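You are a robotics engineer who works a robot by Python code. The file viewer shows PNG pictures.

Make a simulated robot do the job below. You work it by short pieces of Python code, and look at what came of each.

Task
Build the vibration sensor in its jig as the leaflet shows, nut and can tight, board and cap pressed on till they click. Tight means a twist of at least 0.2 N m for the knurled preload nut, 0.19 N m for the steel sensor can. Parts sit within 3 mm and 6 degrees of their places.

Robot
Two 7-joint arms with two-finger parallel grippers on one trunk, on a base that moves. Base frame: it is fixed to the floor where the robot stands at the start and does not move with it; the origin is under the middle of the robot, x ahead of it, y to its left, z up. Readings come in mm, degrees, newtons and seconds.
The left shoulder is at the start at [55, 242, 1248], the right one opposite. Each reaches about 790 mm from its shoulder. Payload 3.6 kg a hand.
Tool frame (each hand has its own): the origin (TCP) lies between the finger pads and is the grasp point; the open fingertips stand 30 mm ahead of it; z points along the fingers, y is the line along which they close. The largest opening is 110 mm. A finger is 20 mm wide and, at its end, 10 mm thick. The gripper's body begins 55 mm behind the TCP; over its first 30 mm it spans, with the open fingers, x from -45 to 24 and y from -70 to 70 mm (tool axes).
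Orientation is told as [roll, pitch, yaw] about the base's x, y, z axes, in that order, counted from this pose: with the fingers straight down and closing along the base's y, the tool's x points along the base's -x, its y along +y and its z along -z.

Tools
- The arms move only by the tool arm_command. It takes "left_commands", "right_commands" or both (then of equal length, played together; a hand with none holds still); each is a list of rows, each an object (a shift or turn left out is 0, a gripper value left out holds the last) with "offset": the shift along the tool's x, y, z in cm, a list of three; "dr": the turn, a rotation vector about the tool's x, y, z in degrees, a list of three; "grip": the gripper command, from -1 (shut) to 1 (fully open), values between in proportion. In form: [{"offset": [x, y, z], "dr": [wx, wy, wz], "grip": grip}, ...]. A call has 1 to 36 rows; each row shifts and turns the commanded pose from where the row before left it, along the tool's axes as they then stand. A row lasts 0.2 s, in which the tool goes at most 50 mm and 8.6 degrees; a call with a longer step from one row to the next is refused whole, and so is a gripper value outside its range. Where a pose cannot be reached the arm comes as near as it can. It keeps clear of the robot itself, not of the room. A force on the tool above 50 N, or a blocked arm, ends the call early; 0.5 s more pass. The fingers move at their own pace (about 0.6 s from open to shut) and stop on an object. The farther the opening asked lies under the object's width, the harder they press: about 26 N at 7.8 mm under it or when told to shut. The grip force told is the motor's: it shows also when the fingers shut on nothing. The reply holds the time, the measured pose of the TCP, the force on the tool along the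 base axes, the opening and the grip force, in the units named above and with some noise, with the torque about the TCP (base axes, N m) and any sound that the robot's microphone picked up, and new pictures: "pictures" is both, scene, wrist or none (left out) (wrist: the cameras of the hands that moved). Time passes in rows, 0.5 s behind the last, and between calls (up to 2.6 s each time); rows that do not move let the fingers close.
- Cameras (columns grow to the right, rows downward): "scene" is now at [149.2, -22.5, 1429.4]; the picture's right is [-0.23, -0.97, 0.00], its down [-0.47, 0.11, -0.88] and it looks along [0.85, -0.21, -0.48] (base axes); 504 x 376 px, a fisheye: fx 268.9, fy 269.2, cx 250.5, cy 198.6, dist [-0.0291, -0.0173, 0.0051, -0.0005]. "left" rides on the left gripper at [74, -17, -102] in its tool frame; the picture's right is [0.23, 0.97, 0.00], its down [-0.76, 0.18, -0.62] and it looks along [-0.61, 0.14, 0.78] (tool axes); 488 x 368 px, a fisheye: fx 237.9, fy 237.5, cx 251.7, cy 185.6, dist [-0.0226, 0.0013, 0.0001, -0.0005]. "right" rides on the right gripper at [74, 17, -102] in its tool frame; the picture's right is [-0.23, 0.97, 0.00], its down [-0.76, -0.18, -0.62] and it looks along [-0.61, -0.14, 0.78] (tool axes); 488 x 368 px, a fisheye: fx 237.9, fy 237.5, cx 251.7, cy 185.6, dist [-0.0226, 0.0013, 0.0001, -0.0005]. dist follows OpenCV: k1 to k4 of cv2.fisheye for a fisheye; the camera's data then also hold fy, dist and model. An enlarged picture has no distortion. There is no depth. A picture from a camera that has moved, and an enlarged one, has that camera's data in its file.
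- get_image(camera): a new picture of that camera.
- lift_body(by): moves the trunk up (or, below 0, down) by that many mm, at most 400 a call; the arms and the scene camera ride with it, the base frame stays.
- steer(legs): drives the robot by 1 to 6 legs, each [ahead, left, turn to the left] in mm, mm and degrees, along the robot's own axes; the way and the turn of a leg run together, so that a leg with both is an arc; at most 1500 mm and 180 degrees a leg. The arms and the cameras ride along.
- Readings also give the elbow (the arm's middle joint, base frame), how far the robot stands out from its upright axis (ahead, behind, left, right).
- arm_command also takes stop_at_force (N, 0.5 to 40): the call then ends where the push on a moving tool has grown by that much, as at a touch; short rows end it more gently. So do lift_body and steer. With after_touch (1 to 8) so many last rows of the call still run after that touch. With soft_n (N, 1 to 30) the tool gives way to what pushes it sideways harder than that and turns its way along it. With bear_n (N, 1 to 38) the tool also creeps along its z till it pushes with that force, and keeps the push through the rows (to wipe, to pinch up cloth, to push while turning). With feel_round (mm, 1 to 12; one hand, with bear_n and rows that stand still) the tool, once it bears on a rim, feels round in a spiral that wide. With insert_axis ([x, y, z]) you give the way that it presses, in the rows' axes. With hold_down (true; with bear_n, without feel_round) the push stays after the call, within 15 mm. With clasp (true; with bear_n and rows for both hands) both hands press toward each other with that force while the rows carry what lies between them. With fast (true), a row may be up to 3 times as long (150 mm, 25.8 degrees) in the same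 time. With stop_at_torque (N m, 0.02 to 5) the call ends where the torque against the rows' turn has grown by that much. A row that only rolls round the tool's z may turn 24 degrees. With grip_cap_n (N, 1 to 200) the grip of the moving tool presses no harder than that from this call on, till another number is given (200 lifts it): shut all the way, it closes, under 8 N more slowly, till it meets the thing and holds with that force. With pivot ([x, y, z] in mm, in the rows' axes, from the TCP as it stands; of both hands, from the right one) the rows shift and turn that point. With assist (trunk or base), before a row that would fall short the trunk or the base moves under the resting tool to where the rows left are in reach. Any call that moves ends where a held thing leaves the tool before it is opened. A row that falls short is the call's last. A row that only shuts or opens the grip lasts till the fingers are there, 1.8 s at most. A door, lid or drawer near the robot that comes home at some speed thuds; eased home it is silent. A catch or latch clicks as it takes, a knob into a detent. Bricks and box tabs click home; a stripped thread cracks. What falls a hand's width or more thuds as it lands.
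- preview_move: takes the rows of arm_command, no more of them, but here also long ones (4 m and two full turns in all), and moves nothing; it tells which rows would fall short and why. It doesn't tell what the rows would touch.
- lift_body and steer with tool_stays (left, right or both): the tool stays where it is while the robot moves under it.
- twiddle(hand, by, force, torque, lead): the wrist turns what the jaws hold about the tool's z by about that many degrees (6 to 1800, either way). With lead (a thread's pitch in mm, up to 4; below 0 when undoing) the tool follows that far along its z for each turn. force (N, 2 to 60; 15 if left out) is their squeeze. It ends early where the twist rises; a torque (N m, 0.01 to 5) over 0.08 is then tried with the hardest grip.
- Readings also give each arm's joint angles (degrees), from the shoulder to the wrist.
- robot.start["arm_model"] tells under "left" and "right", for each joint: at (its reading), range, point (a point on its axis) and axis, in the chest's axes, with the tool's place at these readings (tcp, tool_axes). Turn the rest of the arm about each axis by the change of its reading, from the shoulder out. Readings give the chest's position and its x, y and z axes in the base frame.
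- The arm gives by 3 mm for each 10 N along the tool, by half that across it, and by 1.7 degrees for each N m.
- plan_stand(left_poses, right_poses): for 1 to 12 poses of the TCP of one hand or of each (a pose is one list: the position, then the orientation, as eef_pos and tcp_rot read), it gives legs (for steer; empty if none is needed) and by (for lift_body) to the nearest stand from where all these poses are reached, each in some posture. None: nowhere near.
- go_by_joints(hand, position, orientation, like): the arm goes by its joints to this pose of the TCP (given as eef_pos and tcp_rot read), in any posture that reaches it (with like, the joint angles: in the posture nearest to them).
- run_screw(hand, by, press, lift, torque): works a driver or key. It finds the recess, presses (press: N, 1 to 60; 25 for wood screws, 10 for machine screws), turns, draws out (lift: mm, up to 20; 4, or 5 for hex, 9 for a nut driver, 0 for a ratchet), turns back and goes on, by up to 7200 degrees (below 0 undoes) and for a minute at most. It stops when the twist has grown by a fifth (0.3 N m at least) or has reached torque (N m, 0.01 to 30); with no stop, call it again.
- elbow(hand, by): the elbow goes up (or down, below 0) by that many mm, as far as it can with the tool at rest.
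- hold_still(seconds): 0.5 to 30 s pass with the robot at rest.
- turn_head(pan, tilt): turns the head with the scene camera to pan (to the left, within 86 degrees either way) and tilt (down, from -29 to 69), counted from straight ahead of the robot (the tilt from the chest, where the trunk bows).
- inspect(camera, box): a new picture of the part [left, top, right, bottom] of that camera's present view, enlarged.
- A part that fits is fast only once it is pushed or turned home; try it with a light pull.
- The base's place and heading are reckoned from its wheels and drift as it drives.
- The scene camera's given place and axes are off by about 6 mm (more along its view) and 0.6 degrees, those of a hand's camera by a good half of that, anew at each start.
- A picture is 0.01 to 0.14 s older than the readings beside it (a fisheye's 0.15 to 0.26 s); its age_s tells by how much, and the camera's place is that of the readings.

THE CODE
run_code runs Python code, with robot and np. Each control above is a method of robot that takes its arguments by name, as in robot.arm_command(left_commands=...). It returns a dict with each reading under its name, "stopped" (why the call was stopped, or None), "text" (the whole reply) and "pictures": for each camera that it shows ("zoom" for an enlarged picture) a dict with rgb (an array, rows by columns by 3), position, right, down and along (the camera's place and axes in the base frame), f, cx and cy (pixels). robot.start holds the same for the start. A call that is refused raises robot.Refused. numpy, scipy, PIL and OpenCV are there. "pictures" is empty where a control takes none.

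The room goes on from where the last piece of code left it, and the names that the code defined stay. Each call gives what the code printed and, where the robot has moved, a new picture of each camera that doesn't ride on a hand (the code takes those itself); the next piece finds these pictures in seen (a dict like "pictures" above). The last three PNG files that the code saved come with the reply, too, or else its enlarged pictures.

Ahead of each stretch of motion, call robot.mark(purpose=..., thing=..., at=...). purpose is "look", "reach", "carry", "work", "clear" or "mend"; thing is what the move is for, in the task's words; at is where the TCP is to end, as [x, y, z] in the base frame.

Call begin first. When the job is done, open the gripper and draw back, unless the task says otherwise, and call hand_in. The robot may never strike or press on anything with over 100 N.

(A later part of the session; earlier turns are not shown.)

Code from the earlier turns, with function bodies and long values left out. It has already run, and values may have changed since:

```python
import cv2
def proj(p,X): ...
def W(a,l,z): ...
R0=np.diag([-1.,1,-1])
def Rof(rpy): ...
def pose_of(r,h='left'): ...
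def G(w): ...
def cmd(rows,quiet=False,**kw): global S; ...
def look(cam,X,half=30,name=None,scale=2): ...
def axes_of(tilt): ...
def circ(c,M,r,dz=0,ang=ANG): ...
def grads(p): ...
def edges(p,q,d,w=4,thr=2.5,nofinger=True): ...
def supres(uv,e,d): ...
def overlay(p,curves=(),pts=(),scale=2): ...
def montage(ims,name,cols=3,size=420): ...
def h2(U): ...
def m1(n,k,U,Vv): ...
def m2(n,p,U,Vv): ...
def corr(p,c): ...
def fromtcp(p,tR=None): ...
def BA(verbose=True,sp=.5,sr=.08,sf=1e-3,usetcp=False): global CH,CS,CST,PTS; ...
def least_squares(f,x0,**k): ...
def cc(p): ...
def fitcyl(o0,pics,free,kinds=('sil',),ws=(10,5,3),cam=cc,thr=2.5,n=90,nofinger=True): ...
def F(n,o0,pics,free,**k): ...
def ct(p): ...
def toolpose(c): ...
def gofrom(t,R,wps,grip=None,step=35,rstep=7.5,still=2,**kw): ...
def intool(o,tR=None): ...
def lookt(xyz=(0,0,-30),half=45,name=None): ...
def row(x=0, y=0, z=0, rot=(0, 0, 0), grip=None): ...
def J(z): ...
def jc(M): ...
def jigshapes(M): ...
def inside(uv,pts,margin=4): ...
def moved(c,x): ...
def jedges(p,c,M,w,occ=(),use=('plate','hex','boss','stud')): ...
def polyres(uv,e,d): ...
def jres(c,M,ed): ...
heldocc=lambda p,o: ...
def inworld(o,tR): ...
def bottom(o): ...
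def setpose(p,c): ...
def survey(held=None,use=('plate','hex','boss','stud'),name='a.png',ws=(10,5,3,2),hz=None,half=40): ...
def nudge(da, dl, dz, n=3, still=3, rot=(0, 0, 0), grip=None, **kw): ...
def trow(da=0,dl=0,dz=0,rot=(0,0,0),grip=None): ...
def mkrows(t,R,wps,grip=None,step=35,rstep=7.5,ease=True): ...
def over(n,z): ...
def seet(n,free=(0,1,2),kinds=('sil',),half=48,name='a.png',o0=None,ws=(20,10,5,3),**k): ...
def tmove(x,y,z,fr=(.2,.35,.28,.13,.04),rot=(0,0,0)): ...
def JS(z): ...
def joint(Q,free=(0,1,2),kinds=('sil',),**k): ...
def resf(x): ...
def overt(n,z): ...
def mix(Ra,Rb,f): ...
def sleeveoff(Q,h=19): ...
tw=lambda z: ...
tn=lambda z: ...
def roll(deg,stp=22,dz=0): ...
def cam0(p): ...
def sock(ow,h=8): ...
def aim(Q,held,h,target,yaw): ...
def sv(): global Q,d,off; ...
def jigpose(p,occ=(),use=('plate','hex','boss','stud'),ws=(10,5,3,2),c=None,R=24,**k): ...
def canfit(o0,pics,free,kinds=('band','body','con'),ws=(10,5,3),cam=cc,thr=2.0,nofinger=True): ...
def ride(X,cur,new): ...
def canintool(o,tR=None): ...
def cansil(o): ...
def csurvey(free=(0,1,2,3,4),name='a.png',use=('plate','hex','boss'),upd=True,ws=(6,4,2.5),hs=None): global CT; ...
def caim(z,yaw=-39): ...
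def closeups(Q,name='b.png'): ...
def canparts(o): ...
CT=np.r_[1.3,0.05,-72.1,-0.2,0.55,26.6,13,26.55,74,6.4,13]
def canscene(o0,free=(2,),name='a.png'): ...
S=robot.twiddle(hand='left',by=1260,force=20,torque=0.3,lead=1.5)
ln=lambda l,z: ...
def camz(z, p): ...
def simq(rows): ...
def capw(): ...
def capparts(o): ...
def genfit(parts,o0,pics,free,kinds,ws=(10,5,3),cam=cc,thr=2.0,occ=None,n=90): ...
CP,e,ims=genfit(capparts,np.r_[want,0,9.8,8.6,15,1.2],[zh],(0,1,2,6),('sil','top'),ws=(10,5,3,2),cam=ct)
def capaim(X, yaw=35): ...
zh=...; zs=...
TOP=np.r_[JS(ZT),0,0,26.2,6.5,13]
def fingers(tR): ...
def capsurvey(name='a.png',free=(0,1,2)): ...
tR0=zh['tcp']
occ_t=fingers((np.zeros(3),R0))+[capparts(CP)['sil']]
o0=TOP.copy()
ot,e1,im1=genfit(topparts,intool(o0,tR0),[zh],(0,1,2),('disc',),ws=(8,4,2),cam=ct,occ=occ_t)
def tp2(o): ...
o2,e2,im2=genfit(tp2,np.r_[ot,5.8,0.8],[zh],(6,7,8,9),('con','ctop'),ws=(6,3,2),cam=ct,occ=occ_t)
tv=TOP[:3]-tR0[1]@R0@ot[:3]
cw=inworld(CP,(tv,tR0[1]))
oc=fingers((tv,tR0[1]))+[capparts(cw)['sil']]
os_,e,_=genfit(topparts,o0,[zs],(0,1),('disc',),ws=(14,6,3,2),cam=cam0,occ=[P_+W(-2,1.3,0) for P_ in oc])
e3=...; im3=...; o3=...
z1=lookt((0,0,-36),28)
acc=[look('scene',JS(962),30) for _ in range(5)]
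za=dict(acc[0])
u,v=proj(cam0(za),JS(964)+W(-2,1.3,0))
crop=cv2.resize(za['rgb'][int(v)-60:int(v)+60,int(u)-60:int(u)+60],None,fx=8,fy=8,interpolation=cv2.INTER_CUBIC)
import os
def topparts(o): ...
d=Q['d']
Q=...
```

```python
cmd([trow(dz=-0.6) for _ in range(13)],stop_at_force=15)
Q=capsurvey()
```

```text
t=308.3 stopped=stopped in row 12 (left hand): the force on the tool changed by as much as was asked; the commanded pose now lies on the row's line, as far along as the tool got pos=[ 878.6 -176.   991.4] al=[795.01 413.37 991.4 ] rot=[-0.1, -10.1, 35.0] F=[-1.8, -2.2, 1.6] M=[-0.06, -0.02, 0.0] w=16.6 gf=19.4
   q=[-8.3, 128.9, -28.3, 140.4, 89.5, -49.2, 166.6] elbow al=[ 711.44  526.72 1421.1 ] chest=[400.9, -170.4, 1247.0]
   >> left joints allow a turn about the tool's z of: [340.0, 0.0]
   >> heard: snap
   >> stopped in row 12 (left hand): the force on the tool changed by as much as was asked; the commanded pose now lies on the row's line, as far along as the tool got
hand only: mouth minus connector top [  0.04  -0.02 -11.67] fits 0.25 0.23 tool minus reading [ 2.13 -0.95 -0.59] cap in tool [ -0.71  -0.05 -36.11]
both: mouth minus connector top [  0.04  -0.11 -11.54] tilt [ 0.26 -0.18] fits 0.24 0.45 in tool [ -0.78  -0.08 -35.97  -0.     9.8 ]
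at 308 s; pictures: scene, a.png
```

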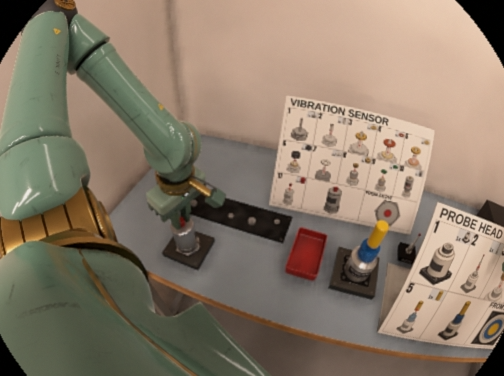

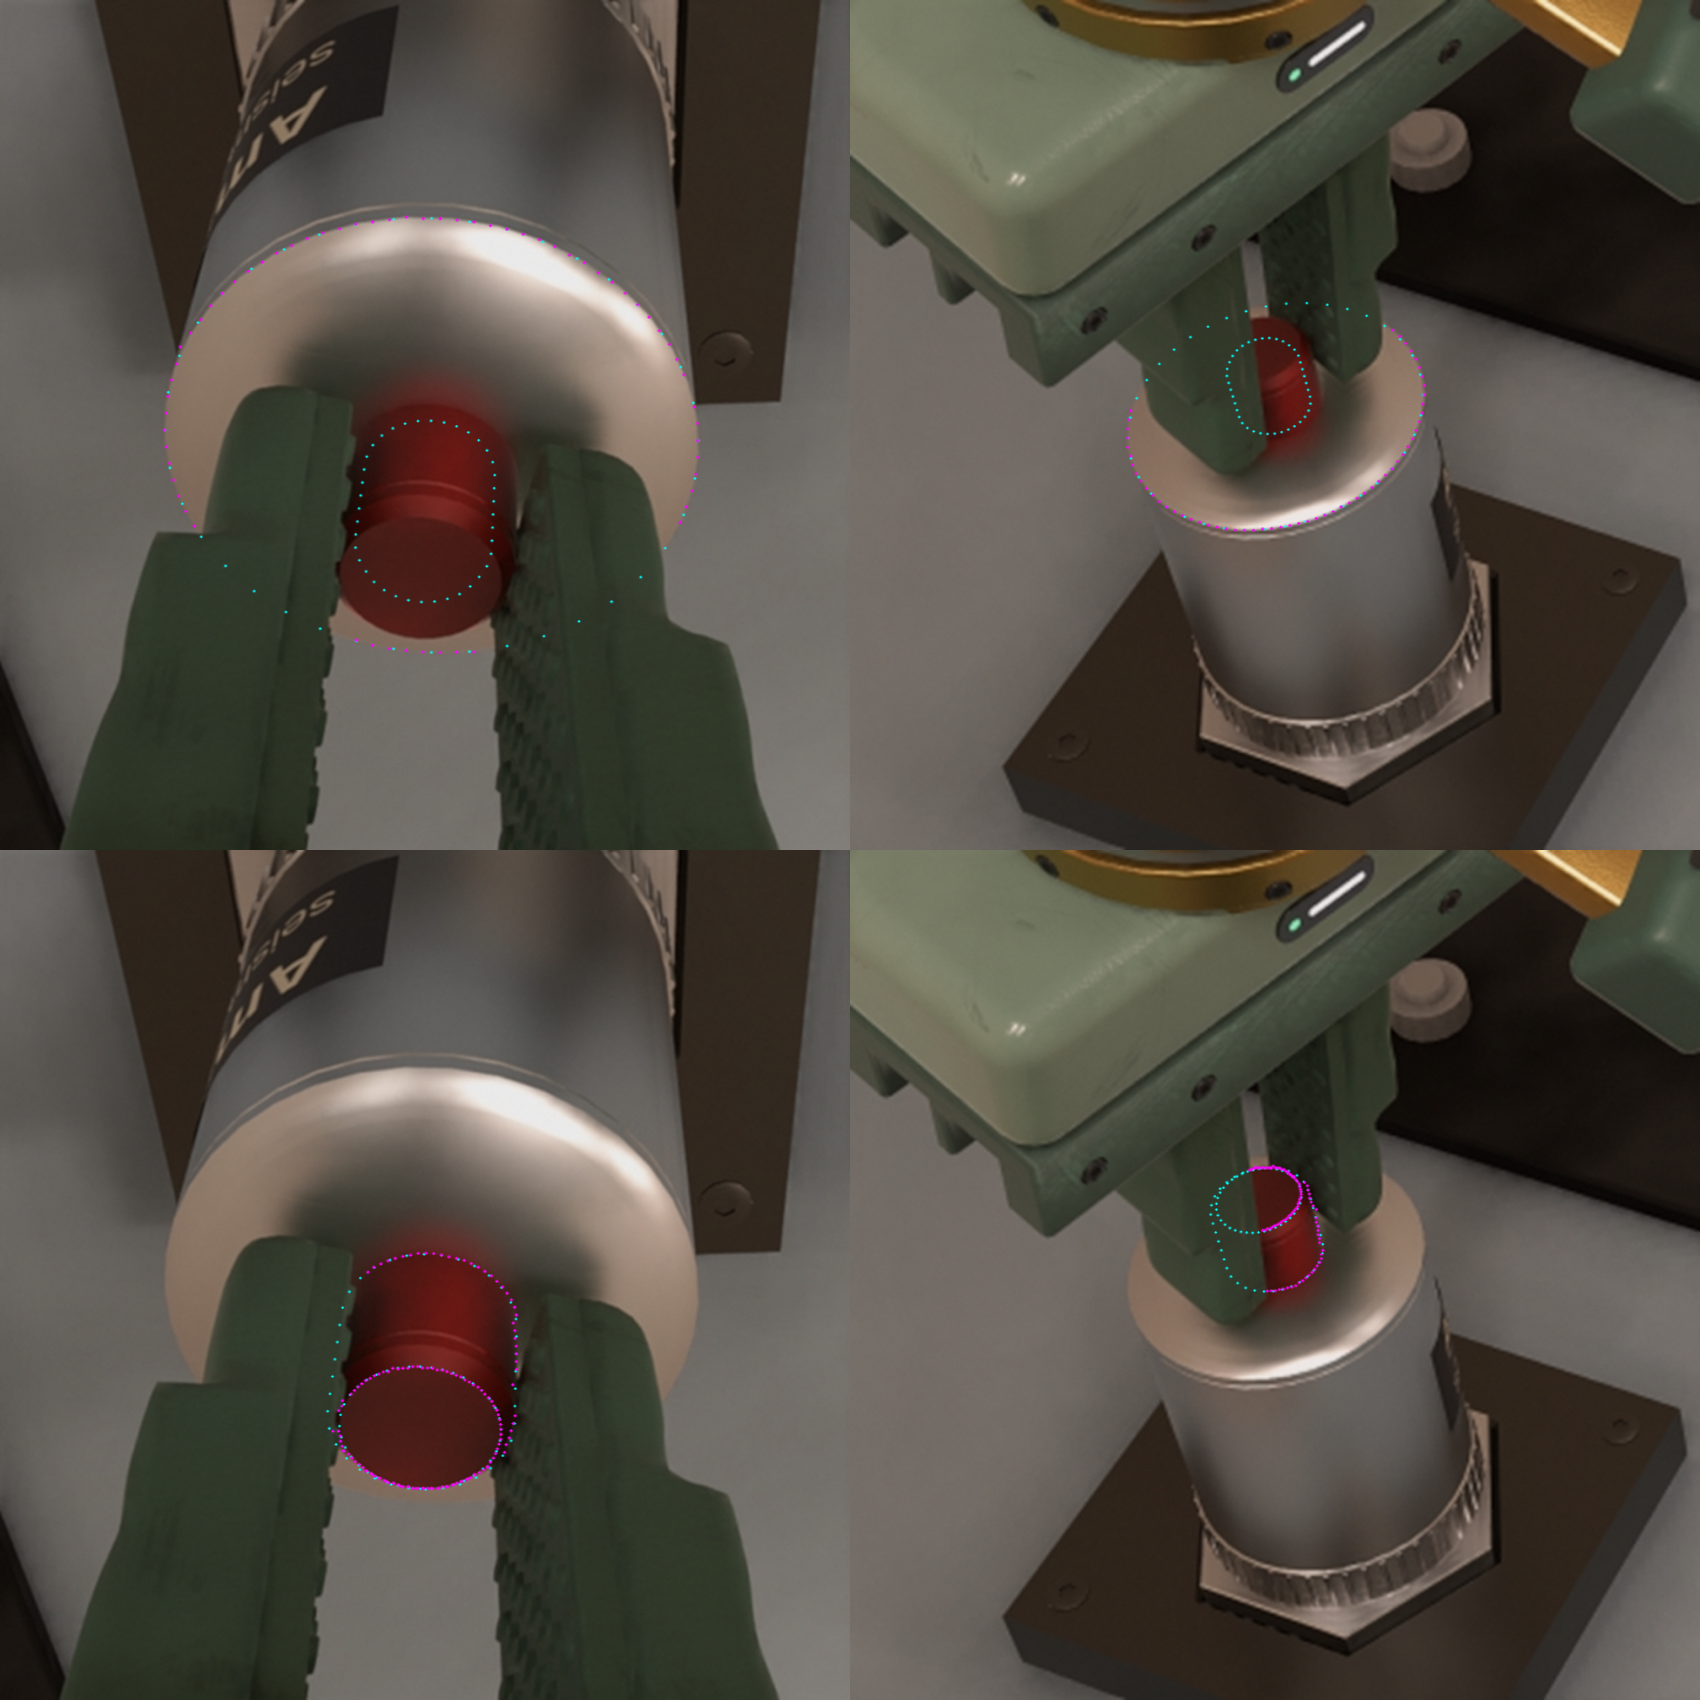

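```python
robot.mark(purpose="work", thing="cap", at=(np.array(S['left_eef_pos'])+[0,0,1]).tolist())
cmd([trow(dz=0.5) for _ in range(3)]+[{},{},{}],stop_at_force=6.5)
Q=capsurvey()
```

```text
t=309.6 stopped=None pos=[ 879.3 -175.1  991.8] al=[794.99 414.51 991.8 ] rot=[0.0, -10.0, 35.0] F=[-1.4, -2.6, -1.3] M=[-0.04, 0.03, -0.02] w=16.6 gf=19.1
   q=[-8.1, 129.0, -28.6, 140.4, 89.6, -49.0, 166.3] elbow al=[ 712.24  525.57 1421.8 ] chest=[401.5, -169.8, 1248.8]
   >> left_mean force: [-1.35, -2.46, -1.88]
   >> right_mean force: [-0.37, 0.06, -0.2]
   >> left joints allow a turn about the tool's z of: [340.0, 0.0]
hand only: mouth minus connector top [ -0.13  -0.3  -11.21] fits 0.27 0.24 tool minus reading [ 2.13 -2.08 -0.72] cap in tool [ -0.94  -0.05 -35.87]
both: mouth minus connector top [ -0.11  -0.08 -11.44] tilt [ 0.19 -0.06] fits 0.24 0.28 in tool [ -0.76  -0.01 -36.13   0.     9.8 ]
at 310 s; pictures: scene, a.png
```

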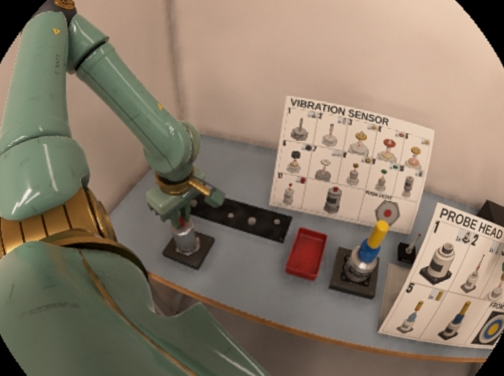

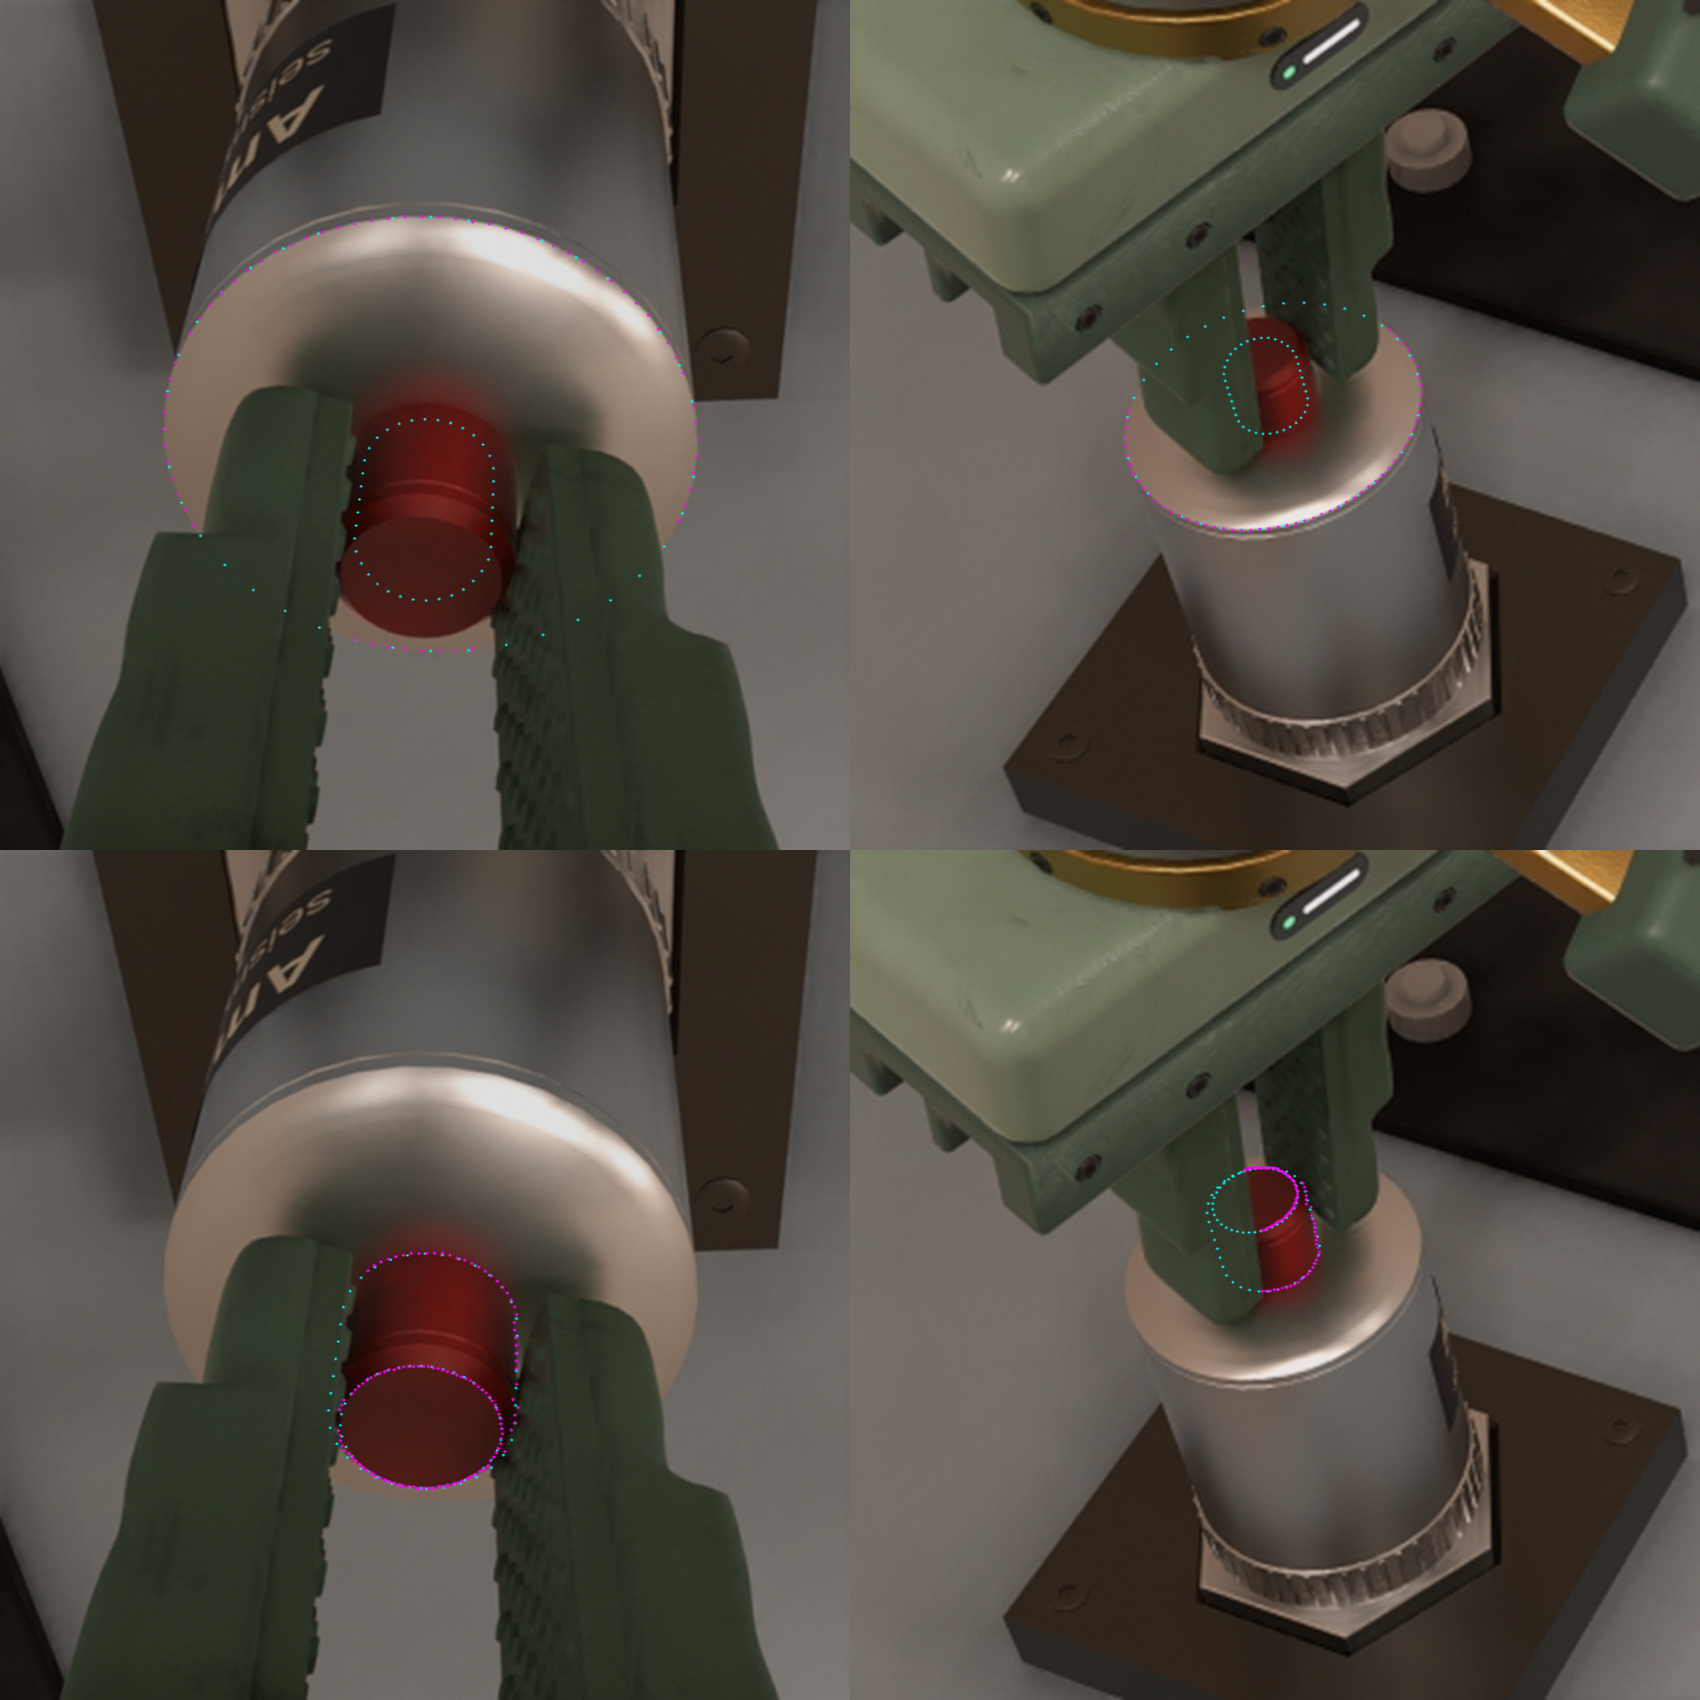

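```python
t,R=pose_of(S); Xe=W(850,445,1110)
robot.mark(purpose="clear", thing="cap", at=Xe.tolist())
rows=[trow(0,-0.4,-0.5,grip=G(28)),{'grip':G(34)}]+mkrows(t,R,[(t+W(1,0,26),R),(Xe,Rof([0,-4,20]))],grip=G(70))
print(robot.preview_move(left_commands=rows)['text'])
cmd(rows)
oc_,zs=canscene(np.r_[JS(879),0,0,CT[5:]],name='b.png')
zs2=look('scene',JS(925),36); zh=look('left',JS(930),60)
montage([overlay(zs2),overlay(zh)],'a.png',2,850)
import os; os.remove('b.png')
```

```text
every row is in reach
t=312.3 stopped=None pos=[ 943.1 -185.3 1110. ] al=[ 851.1   446.54 1110.  ] rot=[0.0, -3.8, 20.1] F=[-0.1, 0.1, -0.2] M=[0.02, -0.02, 0.04] w=69.8 gf=0.1
   q=[18.8, 132.8, -33.6, 125.8, 133.6, -66.4, 113.7] elbow al=[ 626.22  552.76 1447.2 ] chest=[401.6, -169.5, 1248.7]
   >> left joints allow a turn about the tool's z of: [320.0, -70.0]
   scene base in pocket [-0.15  0.41] 0.5 cam corr [-0.55 -0.45  0.8 ] [ 0.05 -0.01 -0.04]
bottom minus hex top [0.   0.   1.92] 0.3
at 312 s; pictures: scene, a.png
```

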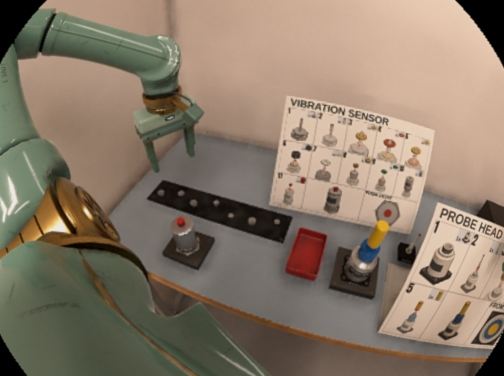

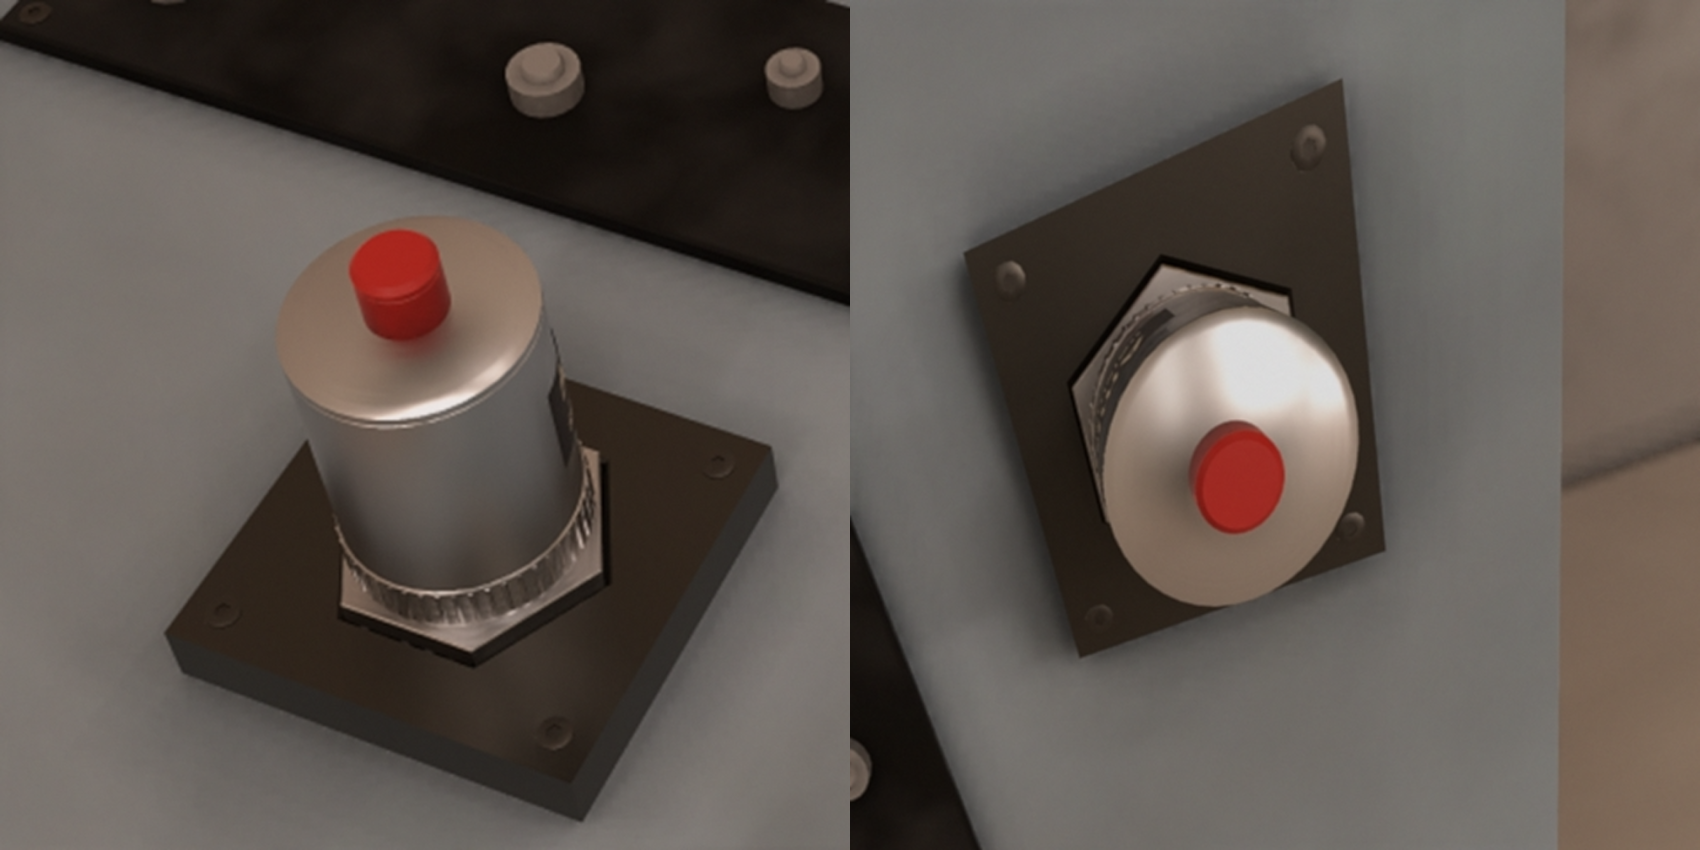

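Request:
hand_in()

```text
Handed in.
```

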